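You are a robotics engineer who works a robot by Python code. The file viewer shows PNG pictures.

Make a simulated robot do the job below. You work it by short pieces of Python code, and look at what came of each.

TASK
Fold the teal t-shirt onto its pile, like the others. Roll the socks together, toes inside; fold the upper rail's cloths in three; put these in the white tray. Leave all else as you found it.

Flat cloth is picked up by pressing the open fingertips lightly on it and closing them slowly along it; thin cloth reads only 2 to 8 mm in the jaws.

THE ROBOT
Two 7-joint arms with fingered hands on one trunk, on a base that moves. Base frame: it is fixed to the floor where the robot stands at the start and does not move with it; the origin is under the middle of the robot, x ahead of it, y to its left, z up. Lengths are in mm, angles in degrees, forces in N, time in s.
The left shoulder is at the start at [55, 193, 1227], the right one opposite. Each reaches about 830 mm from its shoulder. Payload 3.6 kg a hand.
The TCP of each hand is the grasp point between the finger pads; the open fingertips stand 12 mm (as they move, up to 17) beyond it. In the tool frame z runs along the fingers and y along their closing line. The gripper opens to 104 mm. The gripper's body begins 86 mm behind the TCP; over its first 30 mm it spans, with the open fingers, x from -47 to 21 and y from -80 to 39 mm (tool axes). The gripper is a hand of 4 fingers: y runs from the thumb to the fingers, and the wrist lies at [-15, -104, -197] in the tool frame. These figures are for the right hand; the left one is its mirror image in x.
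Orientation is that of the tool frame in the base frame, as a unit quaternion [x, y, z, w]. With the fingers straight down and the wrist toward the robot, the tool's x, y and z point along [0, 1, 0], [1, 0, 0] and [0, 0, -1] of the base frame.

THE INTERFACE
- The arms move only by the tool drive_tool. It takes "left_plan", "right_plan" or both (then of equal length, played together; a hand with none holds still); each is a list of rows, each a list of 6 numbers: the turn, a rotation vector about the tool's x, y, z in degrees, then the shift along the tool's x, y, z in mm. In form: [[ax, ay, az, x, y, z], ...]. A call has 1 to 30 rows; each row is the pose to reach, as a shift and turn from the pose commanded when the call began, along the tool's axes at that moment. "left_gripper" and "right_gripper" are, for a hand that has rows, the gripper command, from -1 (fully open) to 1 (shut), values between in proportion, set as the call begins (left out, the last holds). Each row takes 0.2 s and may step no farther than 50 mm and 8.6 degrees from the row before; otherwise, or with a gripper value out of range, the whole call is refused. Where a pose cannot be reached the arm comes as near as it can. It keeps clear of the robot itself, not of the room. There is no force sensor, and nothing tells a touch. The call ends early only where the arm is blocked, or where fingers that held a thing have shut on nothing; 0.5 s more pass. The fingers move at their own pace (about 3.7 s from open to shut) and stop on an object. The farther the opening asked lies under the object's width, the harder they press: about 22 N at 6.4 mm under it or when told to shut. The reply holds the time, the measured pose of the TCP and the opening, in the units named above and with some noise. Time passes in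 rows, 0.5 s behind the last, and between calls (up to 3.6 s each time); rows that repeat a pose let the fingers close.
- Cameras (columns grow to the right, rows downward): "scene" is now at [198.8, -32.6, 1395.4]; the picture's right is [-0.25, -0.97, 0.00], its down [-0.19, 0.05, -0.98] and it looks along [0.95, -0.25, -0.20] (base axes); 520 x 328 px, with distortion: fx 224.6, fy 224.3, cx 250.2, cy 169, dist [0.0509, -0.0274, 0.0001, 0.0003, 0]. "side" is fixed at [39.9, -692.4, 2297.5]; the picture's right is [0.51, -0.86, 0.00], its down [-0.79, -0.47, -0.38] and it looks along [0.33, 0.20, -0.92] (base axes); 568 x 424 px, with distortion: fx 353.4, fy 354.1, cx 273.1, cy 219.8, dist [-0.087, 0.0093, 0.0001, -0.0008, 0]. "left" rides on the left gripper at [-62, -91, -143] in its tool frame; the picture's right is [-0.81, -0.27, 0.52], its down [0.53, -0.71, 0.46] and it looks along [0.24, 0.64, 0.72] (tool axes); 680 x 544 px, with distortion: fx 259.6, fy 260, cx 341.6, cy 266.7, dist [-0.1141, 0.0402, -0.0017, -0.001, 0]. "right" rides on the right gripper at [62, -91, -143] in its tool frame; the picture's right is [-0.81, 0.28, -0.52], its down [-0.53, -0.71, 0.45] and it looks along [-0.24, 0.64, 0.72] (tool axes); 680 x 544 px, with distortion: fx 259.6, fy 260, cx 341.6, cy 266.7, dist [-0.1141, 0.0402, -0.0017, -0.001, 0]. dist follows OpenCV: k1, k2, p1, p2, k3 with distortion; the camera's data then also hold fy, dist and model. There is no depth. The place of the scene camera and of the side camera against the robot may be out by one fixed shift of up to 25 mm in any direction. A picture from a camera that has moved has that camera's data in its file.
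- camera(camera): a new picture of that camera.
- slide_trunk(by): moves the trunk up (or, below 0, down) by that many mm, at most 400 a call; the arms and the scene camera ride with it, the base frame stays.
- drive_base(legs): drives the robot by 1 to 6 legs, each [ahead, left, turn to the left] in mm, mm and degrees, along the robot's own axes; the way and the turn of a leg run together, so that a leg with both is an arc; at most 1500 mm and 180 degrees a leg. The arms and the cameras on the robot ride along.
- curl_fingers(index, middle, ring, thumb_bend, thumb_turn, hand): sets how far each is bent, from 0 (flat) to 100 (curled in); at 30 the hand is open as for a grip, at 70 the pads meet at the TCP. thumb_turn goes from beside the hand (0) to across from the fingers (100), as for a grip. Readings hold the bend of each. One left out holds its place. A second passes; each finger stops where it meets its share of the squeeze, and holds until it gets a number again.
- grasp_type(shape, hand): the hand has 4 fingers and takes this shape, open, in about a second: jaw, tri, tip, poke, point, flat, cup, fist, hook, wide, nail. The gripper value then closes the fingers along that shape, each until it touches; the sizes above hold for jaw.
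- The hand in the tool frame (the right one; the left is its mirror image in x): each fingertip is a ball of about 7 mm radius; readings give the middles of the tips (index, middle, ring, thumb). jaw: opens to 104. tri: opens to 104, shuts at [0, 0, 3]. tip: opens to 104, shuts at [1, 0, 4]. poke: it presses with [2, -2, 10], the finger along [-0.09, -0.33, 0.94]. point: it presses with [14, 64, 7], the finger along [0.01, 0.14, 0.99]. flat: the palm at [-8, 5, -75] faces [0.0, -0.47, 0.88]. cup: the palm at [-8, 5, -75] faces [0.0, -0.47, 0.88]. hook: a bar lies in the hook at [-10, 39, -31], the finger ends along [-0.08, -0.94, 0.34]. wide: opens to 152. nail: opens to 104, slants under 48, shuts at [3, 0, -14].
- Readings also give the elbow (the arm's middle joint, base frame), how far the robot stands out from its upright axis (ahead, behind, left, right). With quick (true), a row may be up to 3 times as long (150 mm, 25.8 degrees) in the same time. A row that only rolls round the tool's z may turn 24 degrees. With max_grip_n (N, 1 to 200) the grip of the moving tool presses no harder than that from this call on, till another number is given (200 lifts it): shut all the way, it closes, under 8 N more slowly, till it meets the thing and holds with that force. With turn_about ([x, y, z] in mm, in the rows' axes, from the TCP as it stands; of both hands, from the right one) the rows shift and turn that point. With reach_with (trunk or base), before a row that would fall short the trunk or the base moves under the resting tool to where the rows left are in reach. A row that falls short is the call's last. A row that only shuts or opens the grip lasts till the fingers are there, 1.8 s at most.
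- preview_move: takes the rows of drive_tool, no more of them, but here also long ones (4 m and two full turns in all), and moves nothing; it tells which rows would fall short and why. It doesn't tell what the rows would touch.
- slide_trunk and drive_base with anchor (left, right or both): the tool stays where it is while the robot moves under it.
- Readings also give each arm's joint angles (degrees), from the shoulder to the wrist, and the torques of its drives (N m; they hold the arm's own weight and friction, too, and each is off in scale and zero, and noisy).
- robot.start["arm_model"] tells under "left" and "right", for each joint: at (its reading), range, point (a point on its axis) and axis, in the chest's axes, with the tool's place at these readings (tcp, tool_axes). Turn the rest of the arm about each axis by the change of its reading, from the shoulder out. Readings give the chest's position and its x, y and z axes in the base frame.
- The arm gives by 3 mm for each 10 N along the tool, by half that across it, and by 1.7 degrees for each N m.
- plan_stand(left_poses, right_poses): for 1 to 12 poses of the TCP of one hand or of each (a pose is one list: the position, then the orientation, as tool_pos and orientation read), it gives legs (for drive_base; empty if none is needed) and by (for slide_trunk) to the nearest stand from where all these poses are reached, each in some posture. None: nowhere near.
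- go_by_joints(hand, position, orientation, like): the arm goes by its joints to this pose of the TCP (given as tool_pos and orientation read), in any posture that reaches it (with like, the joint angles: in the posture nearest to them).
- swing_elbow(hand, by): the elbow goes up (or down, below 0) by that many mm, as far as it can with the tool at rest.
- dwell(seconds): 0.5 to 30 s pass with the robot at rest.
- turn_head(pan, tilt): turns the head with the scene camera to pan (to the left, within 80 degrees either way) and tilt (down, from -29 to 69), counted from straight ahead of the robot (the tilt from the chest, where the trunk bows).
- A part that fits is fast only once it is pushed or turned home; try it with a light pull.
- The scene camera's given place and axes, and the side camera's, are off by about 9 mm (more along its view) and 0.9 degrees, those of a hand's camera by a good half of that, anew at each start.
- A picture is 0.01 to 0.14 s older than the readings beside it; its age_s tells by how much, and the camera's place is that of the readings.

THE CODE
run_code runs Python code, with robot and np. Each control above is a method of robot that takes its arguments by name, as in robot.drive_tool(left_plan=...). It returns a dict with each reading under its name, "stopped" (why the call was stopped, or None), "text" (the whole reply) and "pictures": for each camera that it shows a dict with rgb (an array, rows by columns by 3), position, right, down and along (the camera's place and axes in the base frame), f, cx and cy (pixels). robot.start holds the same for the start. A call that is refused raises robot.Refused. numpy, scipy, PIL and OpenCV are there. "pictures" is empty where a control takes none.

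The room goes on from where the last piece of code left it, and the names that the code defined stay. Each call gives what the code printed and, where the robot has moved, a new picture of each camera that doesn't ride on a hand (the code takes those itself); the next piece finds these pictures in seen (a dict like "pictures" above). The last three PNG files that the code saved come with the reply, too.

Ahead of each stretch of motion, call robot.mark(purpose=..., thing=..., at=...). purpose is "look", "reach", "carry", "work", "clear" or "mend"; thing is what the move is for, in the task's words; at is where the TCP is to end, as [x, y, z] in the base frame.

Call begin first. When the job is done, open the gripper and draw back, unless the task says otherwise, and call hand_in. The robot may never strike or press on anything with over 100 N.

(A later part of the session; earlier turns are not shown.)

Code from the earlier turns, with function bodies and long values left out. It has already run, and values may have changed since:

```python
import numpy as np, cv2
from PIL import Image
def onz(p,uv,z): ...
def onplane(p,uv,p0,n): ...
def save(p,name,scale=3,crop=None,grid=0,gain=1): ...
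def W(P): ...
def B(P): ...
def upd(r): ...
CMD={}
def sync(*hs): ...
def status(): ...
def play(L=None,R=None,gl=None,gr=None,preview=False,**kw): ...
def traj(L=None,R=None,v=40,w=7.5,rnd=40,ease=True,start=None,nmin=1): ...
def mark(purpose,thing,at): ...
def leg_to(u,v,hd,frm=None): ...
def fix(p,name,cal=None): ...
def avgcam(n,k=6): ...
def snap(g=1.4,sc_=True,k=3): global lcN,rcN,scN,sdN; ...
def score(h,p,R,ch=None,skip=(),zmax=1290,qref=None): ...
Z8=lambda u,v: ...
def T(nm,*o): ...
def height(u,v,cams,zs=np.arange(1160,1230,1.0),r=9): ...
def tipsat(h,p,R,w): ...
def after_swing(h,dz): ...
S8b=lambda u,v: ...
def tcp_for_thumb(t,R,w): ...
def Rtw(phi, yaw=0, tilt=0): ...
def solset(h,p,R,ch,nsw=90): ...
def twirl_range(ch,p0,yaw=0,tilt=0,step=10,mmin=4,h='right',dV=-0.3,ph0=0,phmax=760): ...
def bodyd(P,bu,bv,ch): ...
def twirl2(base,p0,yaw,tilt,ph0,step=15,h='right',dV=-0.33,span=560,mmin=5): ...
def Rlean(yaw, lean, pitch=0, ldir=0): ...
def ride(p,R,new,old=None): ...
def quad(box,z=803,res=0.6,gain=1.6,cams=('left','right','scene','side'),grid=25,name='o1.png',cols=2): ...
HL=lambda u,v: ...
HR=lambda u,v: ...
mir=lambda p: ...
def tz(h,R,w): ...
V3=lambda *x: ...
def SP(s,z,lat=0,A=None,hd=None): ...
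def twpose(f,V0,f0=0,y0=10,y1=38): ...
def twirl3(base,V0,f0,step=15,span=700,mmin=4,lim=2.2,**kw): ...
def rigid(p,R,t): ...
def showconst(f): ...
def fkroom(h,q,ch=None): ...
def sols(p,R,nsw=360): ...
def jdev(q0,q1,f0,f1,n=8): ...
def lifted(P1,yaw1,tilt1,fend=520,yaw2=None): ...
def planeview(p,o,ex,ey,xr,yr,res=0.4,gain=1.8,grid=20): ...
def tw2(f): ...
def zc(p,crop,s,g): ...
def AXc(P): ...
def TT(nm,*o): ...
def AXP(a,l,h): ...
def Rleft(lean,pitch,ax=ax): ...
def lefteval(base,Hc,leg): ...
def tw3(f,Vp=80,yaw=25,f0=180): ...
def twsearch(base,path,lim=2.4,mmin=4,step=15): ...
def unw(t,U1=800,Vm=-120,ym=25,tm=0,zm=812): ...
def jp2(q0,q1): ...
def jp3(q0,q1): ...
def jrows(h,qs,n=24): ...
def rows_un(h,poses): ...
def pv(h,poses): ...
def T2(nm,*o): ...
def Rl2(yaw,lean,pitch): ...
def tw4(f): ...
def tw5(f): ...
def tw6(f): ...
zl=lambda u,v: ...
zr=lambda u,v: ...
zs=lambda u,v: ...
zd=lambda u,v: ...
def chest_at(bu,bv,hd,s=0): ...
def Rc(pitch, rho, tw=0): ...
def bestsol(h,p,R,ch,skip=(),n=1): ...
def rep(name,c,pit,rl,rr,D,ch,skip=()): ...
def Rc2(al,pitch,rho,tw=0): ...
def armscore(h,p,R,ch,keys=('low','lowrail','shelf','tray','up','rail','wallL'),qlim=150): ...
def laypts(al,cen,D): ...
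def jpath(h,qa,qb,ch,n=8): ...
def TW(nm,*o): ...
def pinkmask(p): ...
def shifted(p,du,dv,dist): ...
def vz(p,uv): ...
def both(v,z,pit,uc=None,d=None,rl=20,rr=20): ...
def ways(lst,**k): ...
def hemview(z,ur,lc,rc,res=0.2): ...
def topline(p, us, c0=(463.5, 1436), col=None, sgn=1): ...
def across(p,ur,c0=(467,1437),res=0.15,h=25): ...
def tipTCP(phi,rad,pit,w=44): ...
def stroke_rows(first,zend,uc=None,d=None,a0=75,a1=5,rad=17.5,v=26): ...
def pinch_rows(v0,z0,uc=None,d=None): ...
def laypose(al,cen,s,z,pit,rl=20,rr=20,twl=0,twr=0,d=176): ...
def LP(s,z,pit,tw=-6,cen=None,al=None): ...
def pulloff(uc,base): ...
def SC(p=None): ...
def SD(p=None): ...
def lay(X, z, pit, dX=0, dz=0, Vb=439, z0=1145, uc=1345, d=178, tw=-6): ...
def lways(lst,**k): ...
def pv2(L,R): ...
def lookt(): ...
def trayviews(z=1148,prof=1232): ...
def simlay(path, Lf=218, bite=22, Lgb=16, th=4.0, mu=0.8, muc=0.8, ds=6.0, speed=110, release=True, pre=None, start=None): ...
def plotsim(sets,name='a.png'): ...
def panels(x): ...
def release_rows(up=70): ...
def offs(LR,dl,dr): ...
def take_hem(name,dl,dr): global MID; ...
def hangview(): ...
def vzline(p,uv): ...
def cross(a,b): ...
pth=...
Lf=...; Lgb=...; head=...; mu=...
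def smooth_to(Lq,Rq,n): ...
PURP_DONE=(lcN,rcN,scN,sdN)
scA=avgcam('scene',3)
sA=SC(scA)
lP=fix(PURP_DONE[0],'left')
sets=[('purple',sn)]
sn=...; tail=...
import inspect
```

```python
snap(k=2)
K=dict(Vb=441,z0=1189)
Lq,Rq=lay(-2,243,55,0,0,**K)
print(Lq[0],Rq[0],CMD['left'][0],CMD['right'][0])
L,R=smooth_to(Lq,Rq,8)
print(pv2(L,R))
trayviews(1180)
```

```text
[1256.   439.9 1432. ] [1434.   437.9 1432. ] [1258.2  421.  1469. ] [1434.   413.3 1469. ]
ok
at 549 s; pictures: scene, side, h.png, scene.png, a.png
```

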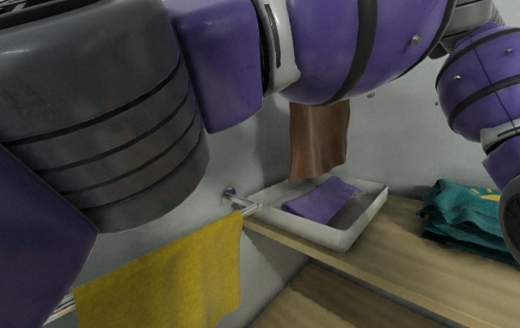

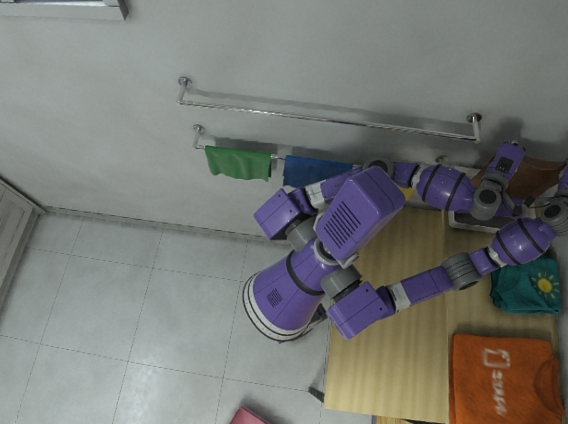

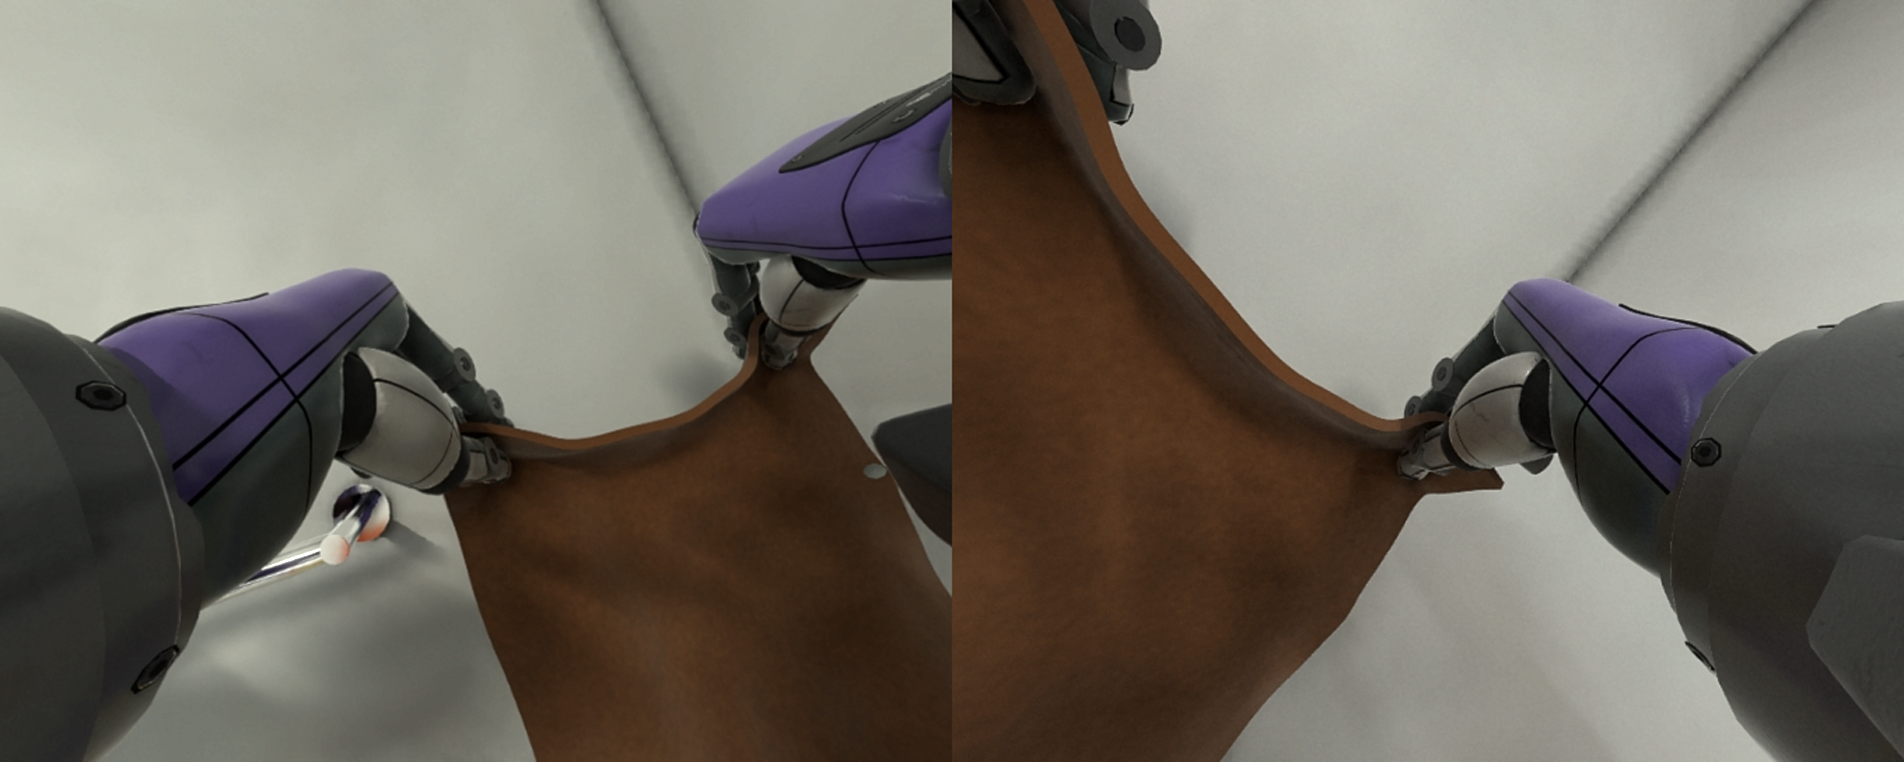

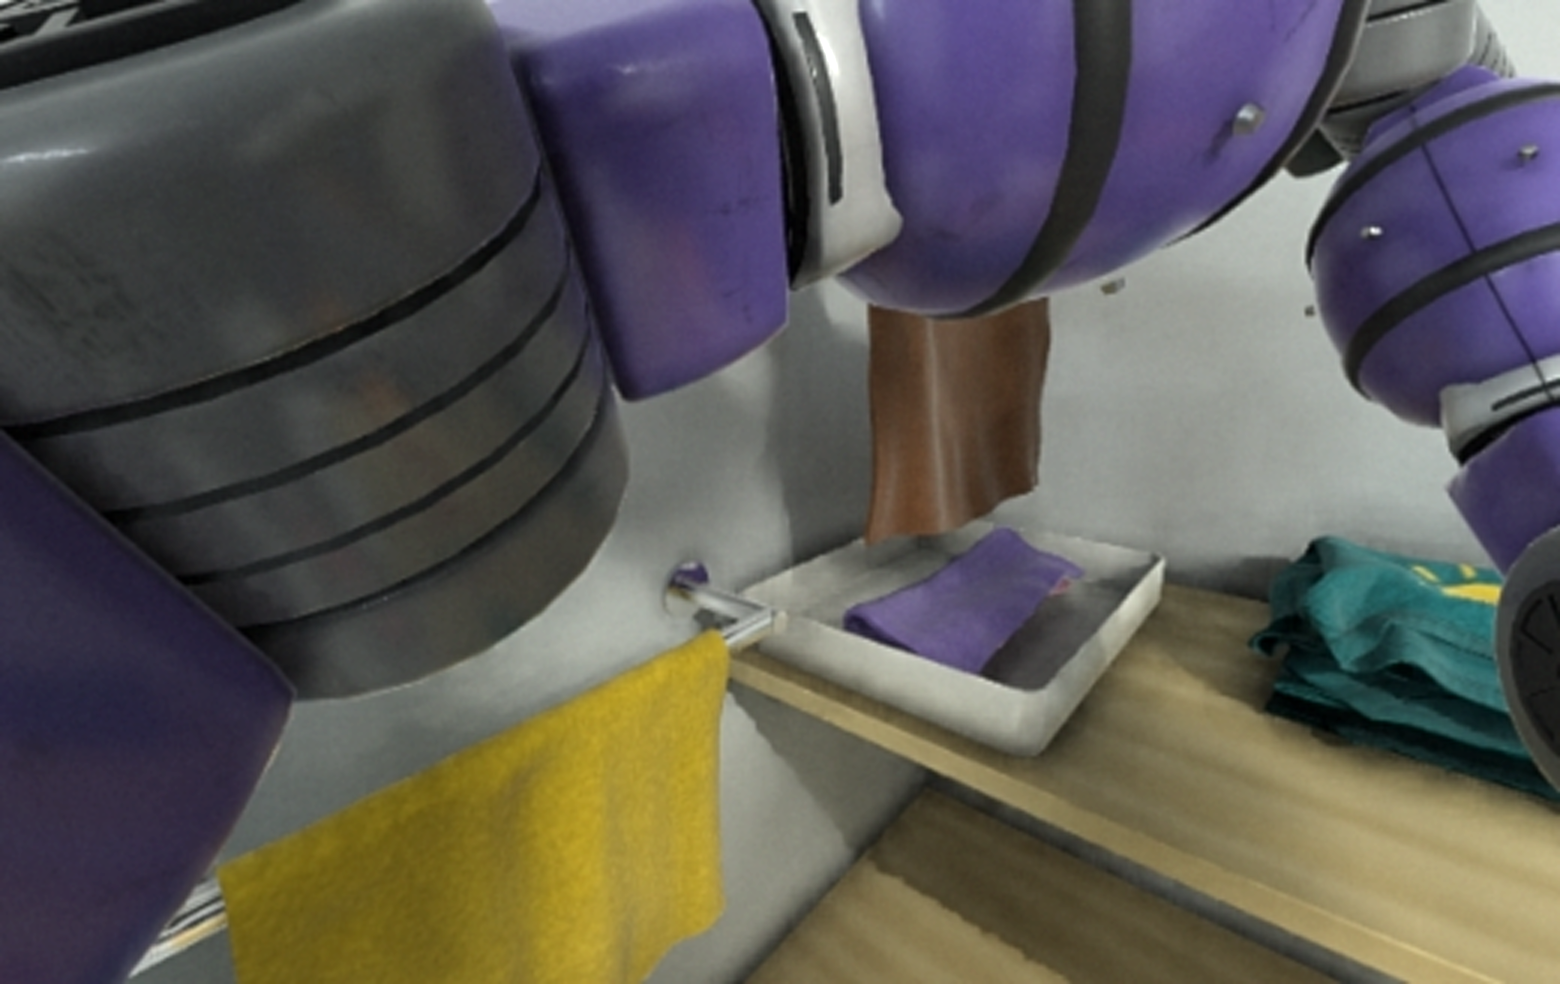

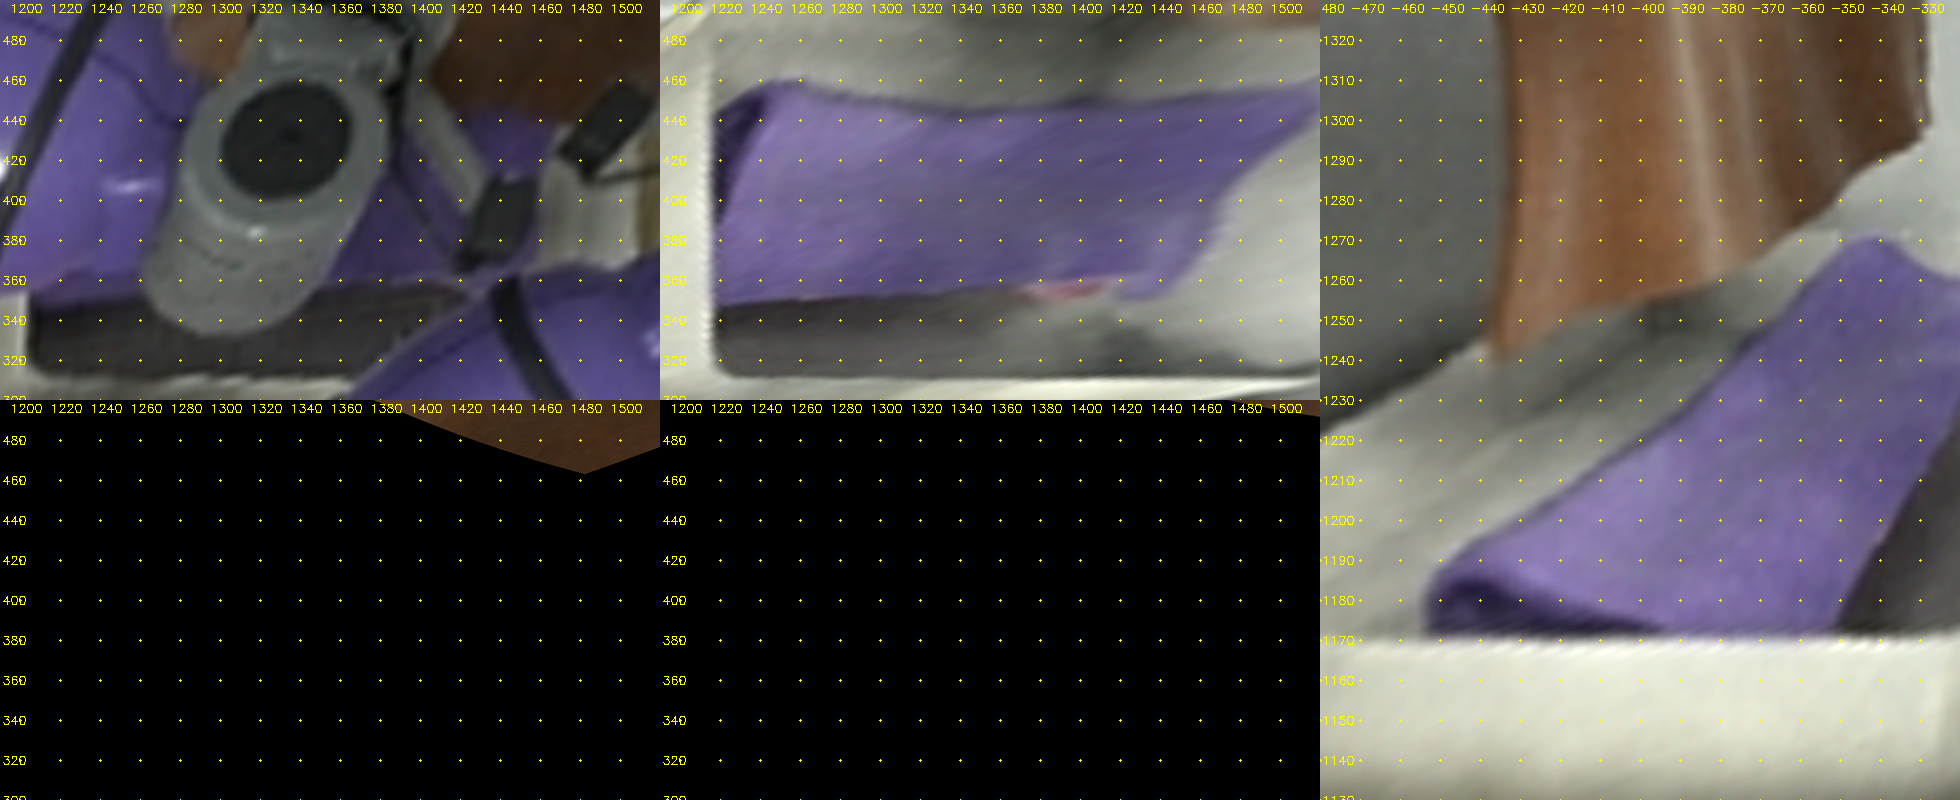

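```python
K=dict(Vb=438,z0=1189)
Lq,Rq=lay(-2,243,55,0,0,**K)
L,R=smooth_to(Lq,Rq,8)
mark('work','upper rail cloth (brown)',Rq[0])
r=play(L,R)
status()
snap(k=2,sc_=False)
trayviews(1190)
lookt()
```

```text
t 550.7 stopped: None base [720.7  75.2  41.8] chest [ 748.2   97.1 1235.2] pitch 22.4 trunk [-456.0, 80.0] out [790.0, 260.0, 260.0, 370.0]
  left [1255.1  436.9 1432.6] [ 82.4  55.1 -22.3] w 0.0 elbow [ 888.3  366.6 1373. ] q [140.8, -10.1, -86.3, 58.7, 19.8, -94.7, 89.5] cmd-meas [ 0.9  0.  -0.6]
  right [1433.5  434.8 1432.2] [ 81.7  55.  -21.9] w 0.0 elbow [1166.2  108.4 1262. ] q [113.4, 14.9, -9.4, 47.3, 51.2, -49.7, -36.8] cmd-meas [ 0.5  0.1 -0.2]
at 552 s; pictures: scene, side, a.png, h.png, z.png
```

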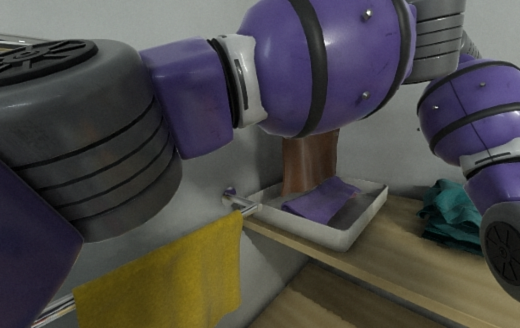

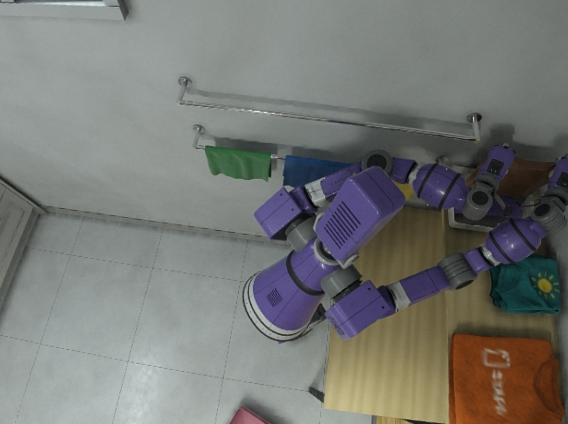

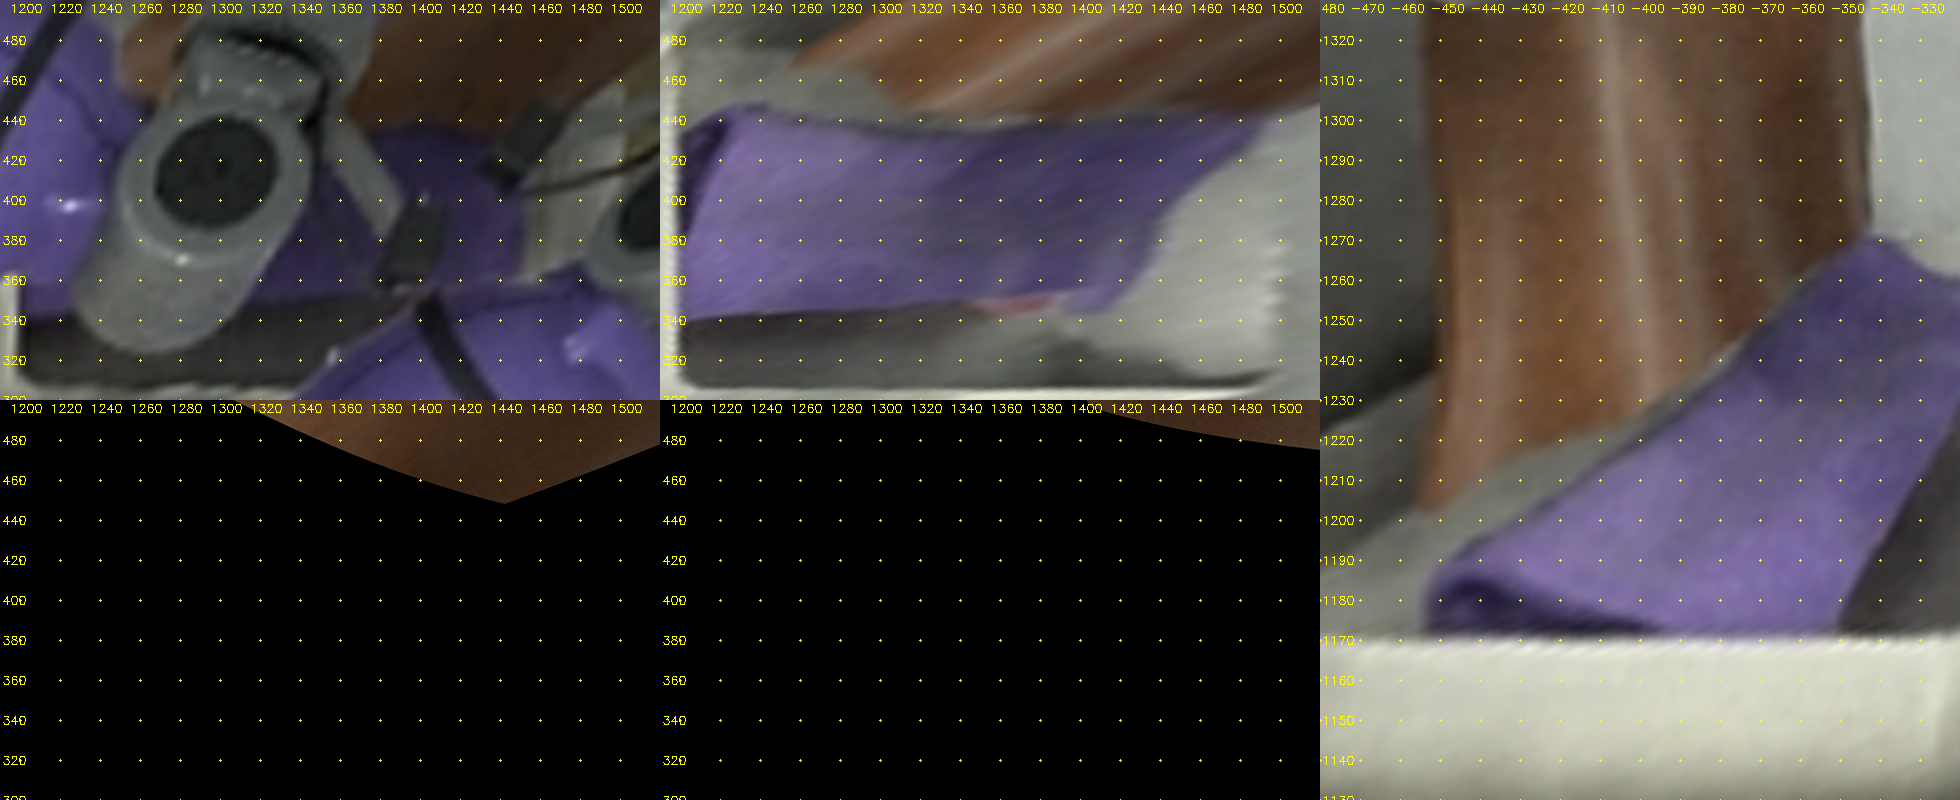

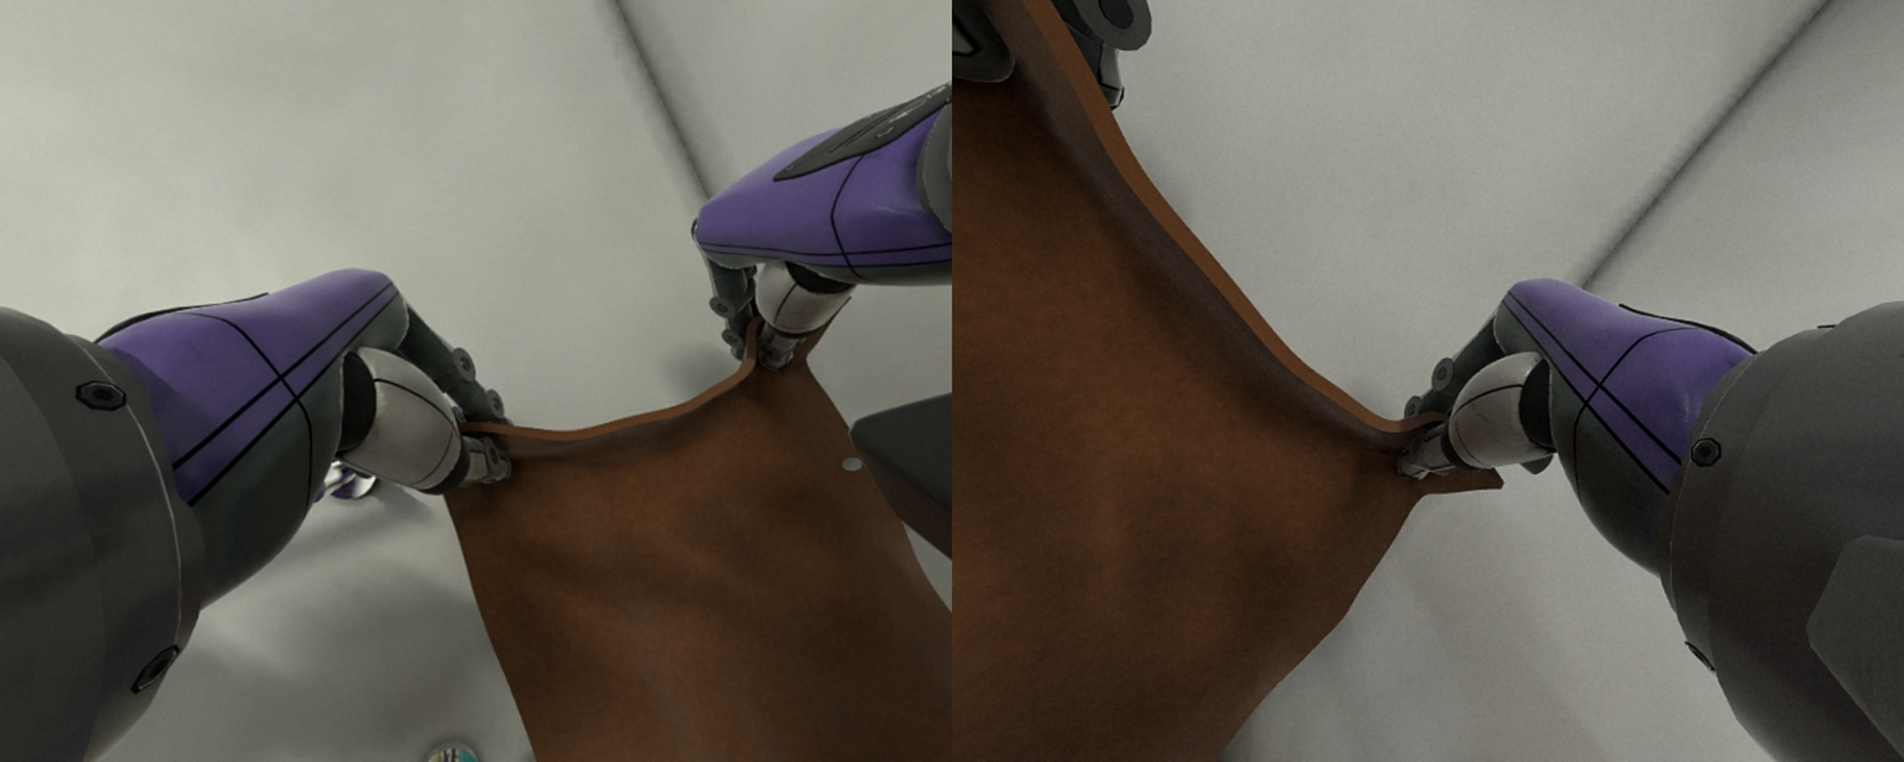

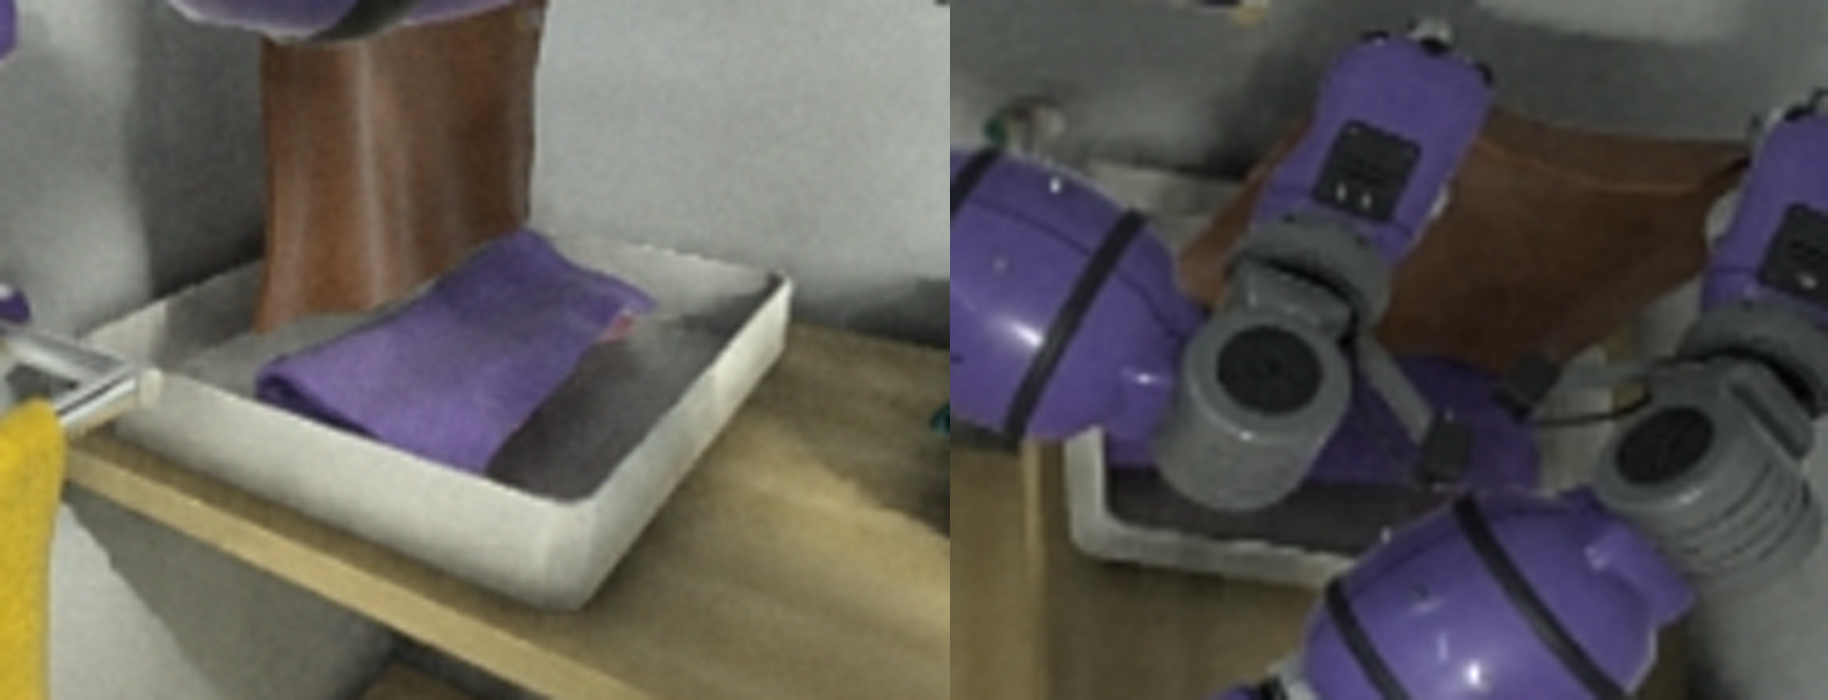

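```python
snap(k=4,sc_=False)
s,d=SC(),SD()
a=zc(scN,(265,150,365,225),10,1.6);b=zc(sdN,(450,150,550,225),10,1.6)
print(a.shape,b.shape)
Image.fromarray(np.hstack([a,b])).save('z.png')
TW('corner',(s,(281.2,196.8)),(d,(465.8,182.1)))
for z in (1180,1190,1200,1210): print(z,onz(s,(281.2,196.8),z),onz(d,(465.8,182.1),z))
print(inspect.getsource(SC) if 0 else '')
```

```text
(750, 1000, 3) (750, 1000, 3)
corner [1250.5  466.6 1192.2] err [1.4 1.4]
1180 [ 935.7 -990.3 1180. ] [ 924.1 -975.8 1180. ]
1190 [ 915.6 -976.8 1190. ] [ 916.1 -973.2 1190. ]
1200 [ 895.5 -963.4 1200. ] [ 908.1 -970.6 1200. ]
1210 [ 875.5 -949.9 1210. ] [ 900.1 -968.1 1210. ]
at 552 s; pictures: h.png, z.png
```

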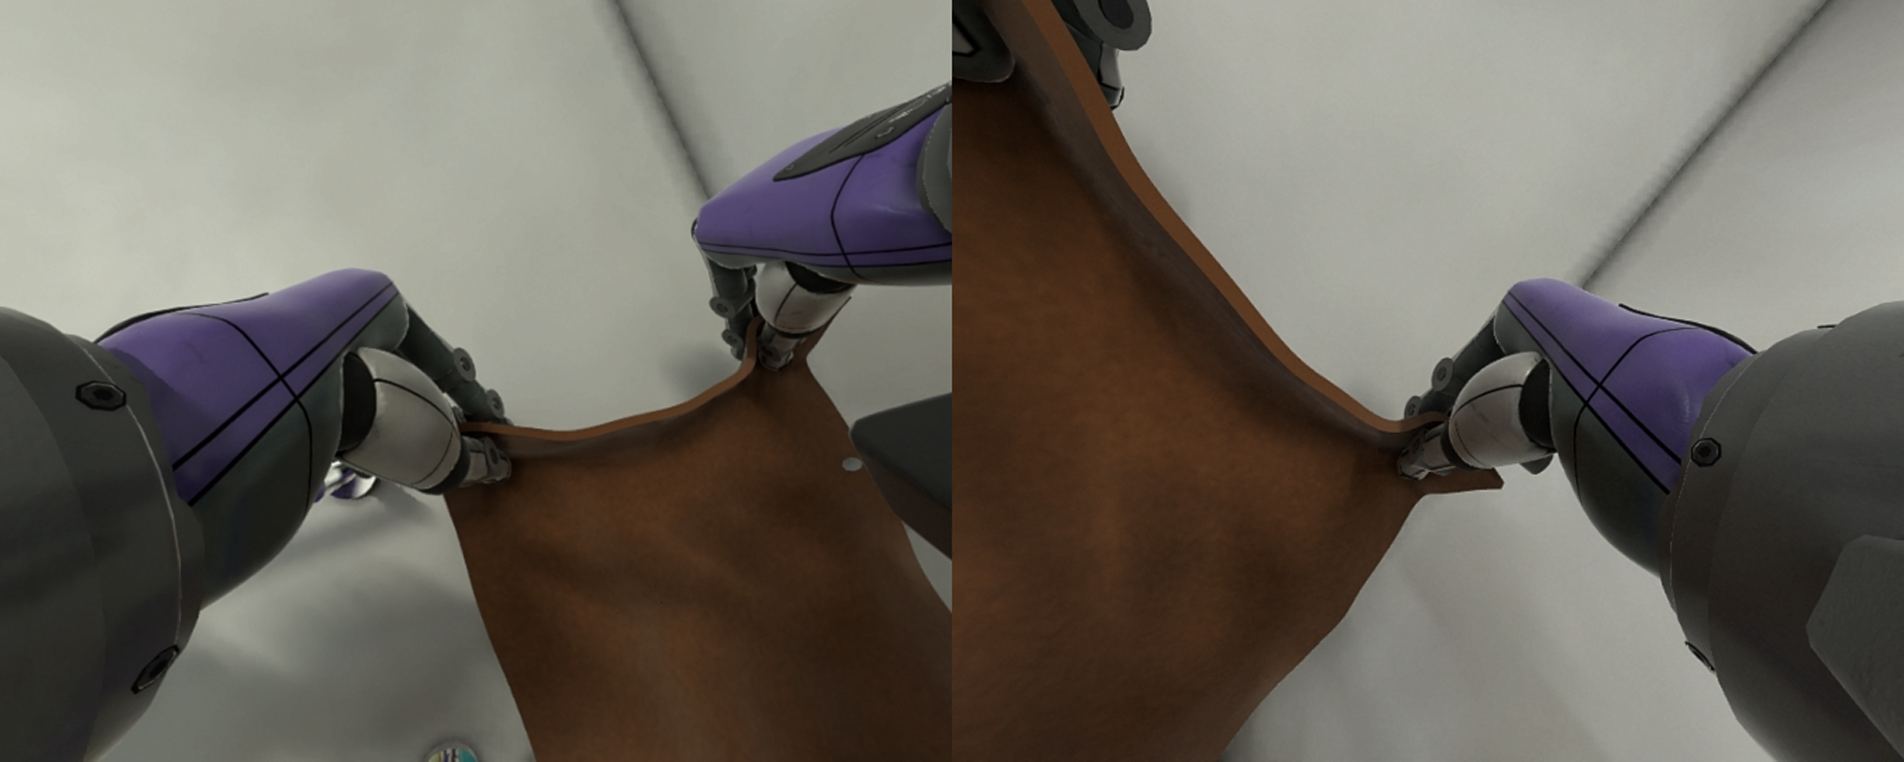

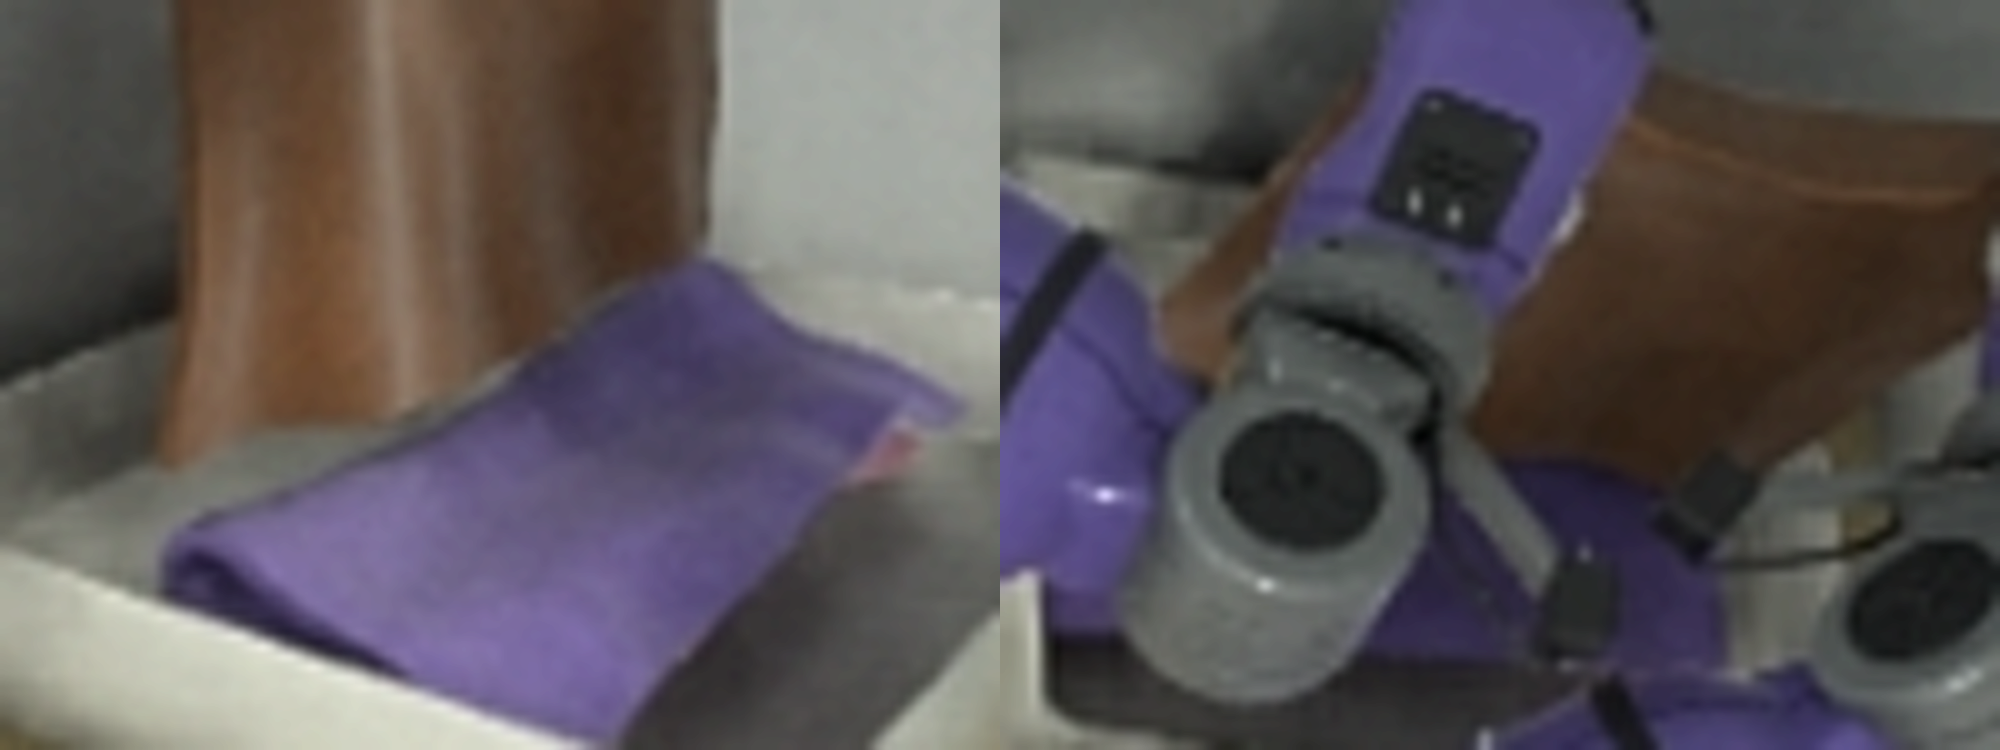

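```python
print(pth,head,tail,Lf,mu,Lgb)
s=SC()
# hem points on the scene picture for assumed heights
for uv in [(281.2,196.8),(288,193),(296,192.2),(304,192),(312,187),(320,183)]:
    print(uv,[W(onz(s,uv,z)).round(0).tolist() for z in (1190,1197)])
import time
t0=time.time()
sets=[]
P1=[(-8,250,55),(4,246,52),(10,240,47),(32,232,43),(97,168,24),(82,164,22),(65,154,22),(-19,74,28),(4,67,22),(29,51,16),(47,36,12),(57,27,10)]
for Lf_,b_ in((240,22),(232,28)):
    sn=simlay(P1,Lf=Lf_,bite=b_,Lgb=16);print(Lf_,panels(sn[-1]));sets.append((str(Lf_),sn))
plotsim(sets);print(time.time()-t0)
```

```text
[(2, 228, 45), (4, 216, 45), (18, 208, 42), (80, 154, 24), (62, 143, 22), (-18, 66, 24), (4, 60, 20), (28, 46, 15), (44, 33, 11), (52, 26, 10)] [(-10, 230, 48), (2, 221, 46), (30, 211, 42), (92, 153, 24)] [(82, 155, 22), (65, 146, 22), (-20, 66, 28), (3, 60, 22), (28, 47, 16), (45, 34, 12), (54, 27, 10)] 220 0.6 17
(281.2, 196.8) [[1254.0, 468.0, 1190.0], [1240.0, 458.0, 1197.0]]
(288, 193) [[1284.0, 468.0, 1190.0], [1269.0, 459.0, 1197.0]]
(296, 192.2) [[1301.0, 457.0, 1190.0], [1285.0, 448.0, 1197.0]]
(304, 192) [[1314.0, 443.0, 1190.0], [1298.0, 434.0, 1197.0]]
(312, 187) [[1358.0, 444.0, 1190.0], [1340.0, 435.0, 1197.0]]
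(320, 183) [[1399.0, 442.0, 1190.0], [1380.0, 434.0, 1197.0]]
240 {'hem': -11, 'apex1': 77, 'apex2': 2, 'end': 83, 'L': (89, 83, 89), 'top': 18}
232 {'hem': 1, 'apex1': 79, 'apex2': 4, 'end': 90, 'L': (85, 79, 97), 'top': 18}
7.972386121749878
at 552 s; pictures: a.png
```

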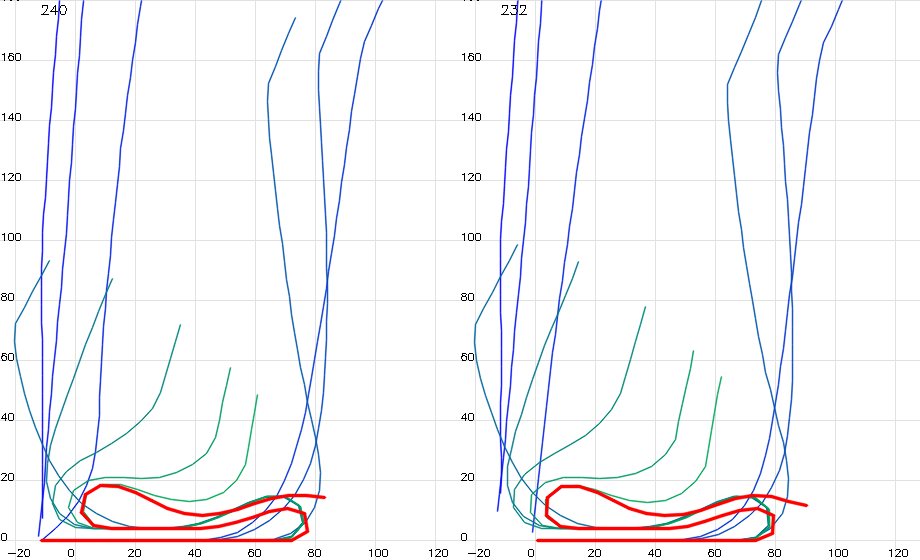

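```python
K=dict(Vb=438,z0=1189)
La,Ra=lways([(7,244,52,-7),(15,237,47,-13),(36,227,43,-11),(96,163,24,0)],**K)
L,R=traj(La,Ra,v=[6,8,9,13])
print(len(L),pv2(L,R))
assert pv2(L,R)=='ok'
mark('work','upper rail cloth (brown)',R[-1][0])
r=play(L,R)
status()
snap(k=2,sc_=False)
trayviews(1186)
lookt()
```

```text
14 ok
t 554.9 stopped: None base [720.6  75.3  41.8] chest [ 748.1   97.  1235.2] pitch 22.4 trunk [-456.0, 80.0] out [730.0, 260.0, 260.0, 410.0]
  left [1255.4  341.1 1352.5] [ 82.   24.3 -22. ] w 0.0 elbow [ 897.4  310.7 1388. ] q [146.4, -19.4, -86.7, 49.3, 54.1, -99.9, 101.5] cmd-meas [ 0.6 -0.1 -0.5]
  right [1433.2  339.3 1351.9] [ 81.9  24.  -21.7] w 0.0 elbow [1182.9   65.6 1273.9] q [116.2, 24.0, -17.5, 50.5, 49.2, -80.0, -38.0] cmd-meas [ 0.8 -0.4  0.1]
at 555 s; pictures: scene, side, a.png, h.png, z.png
```

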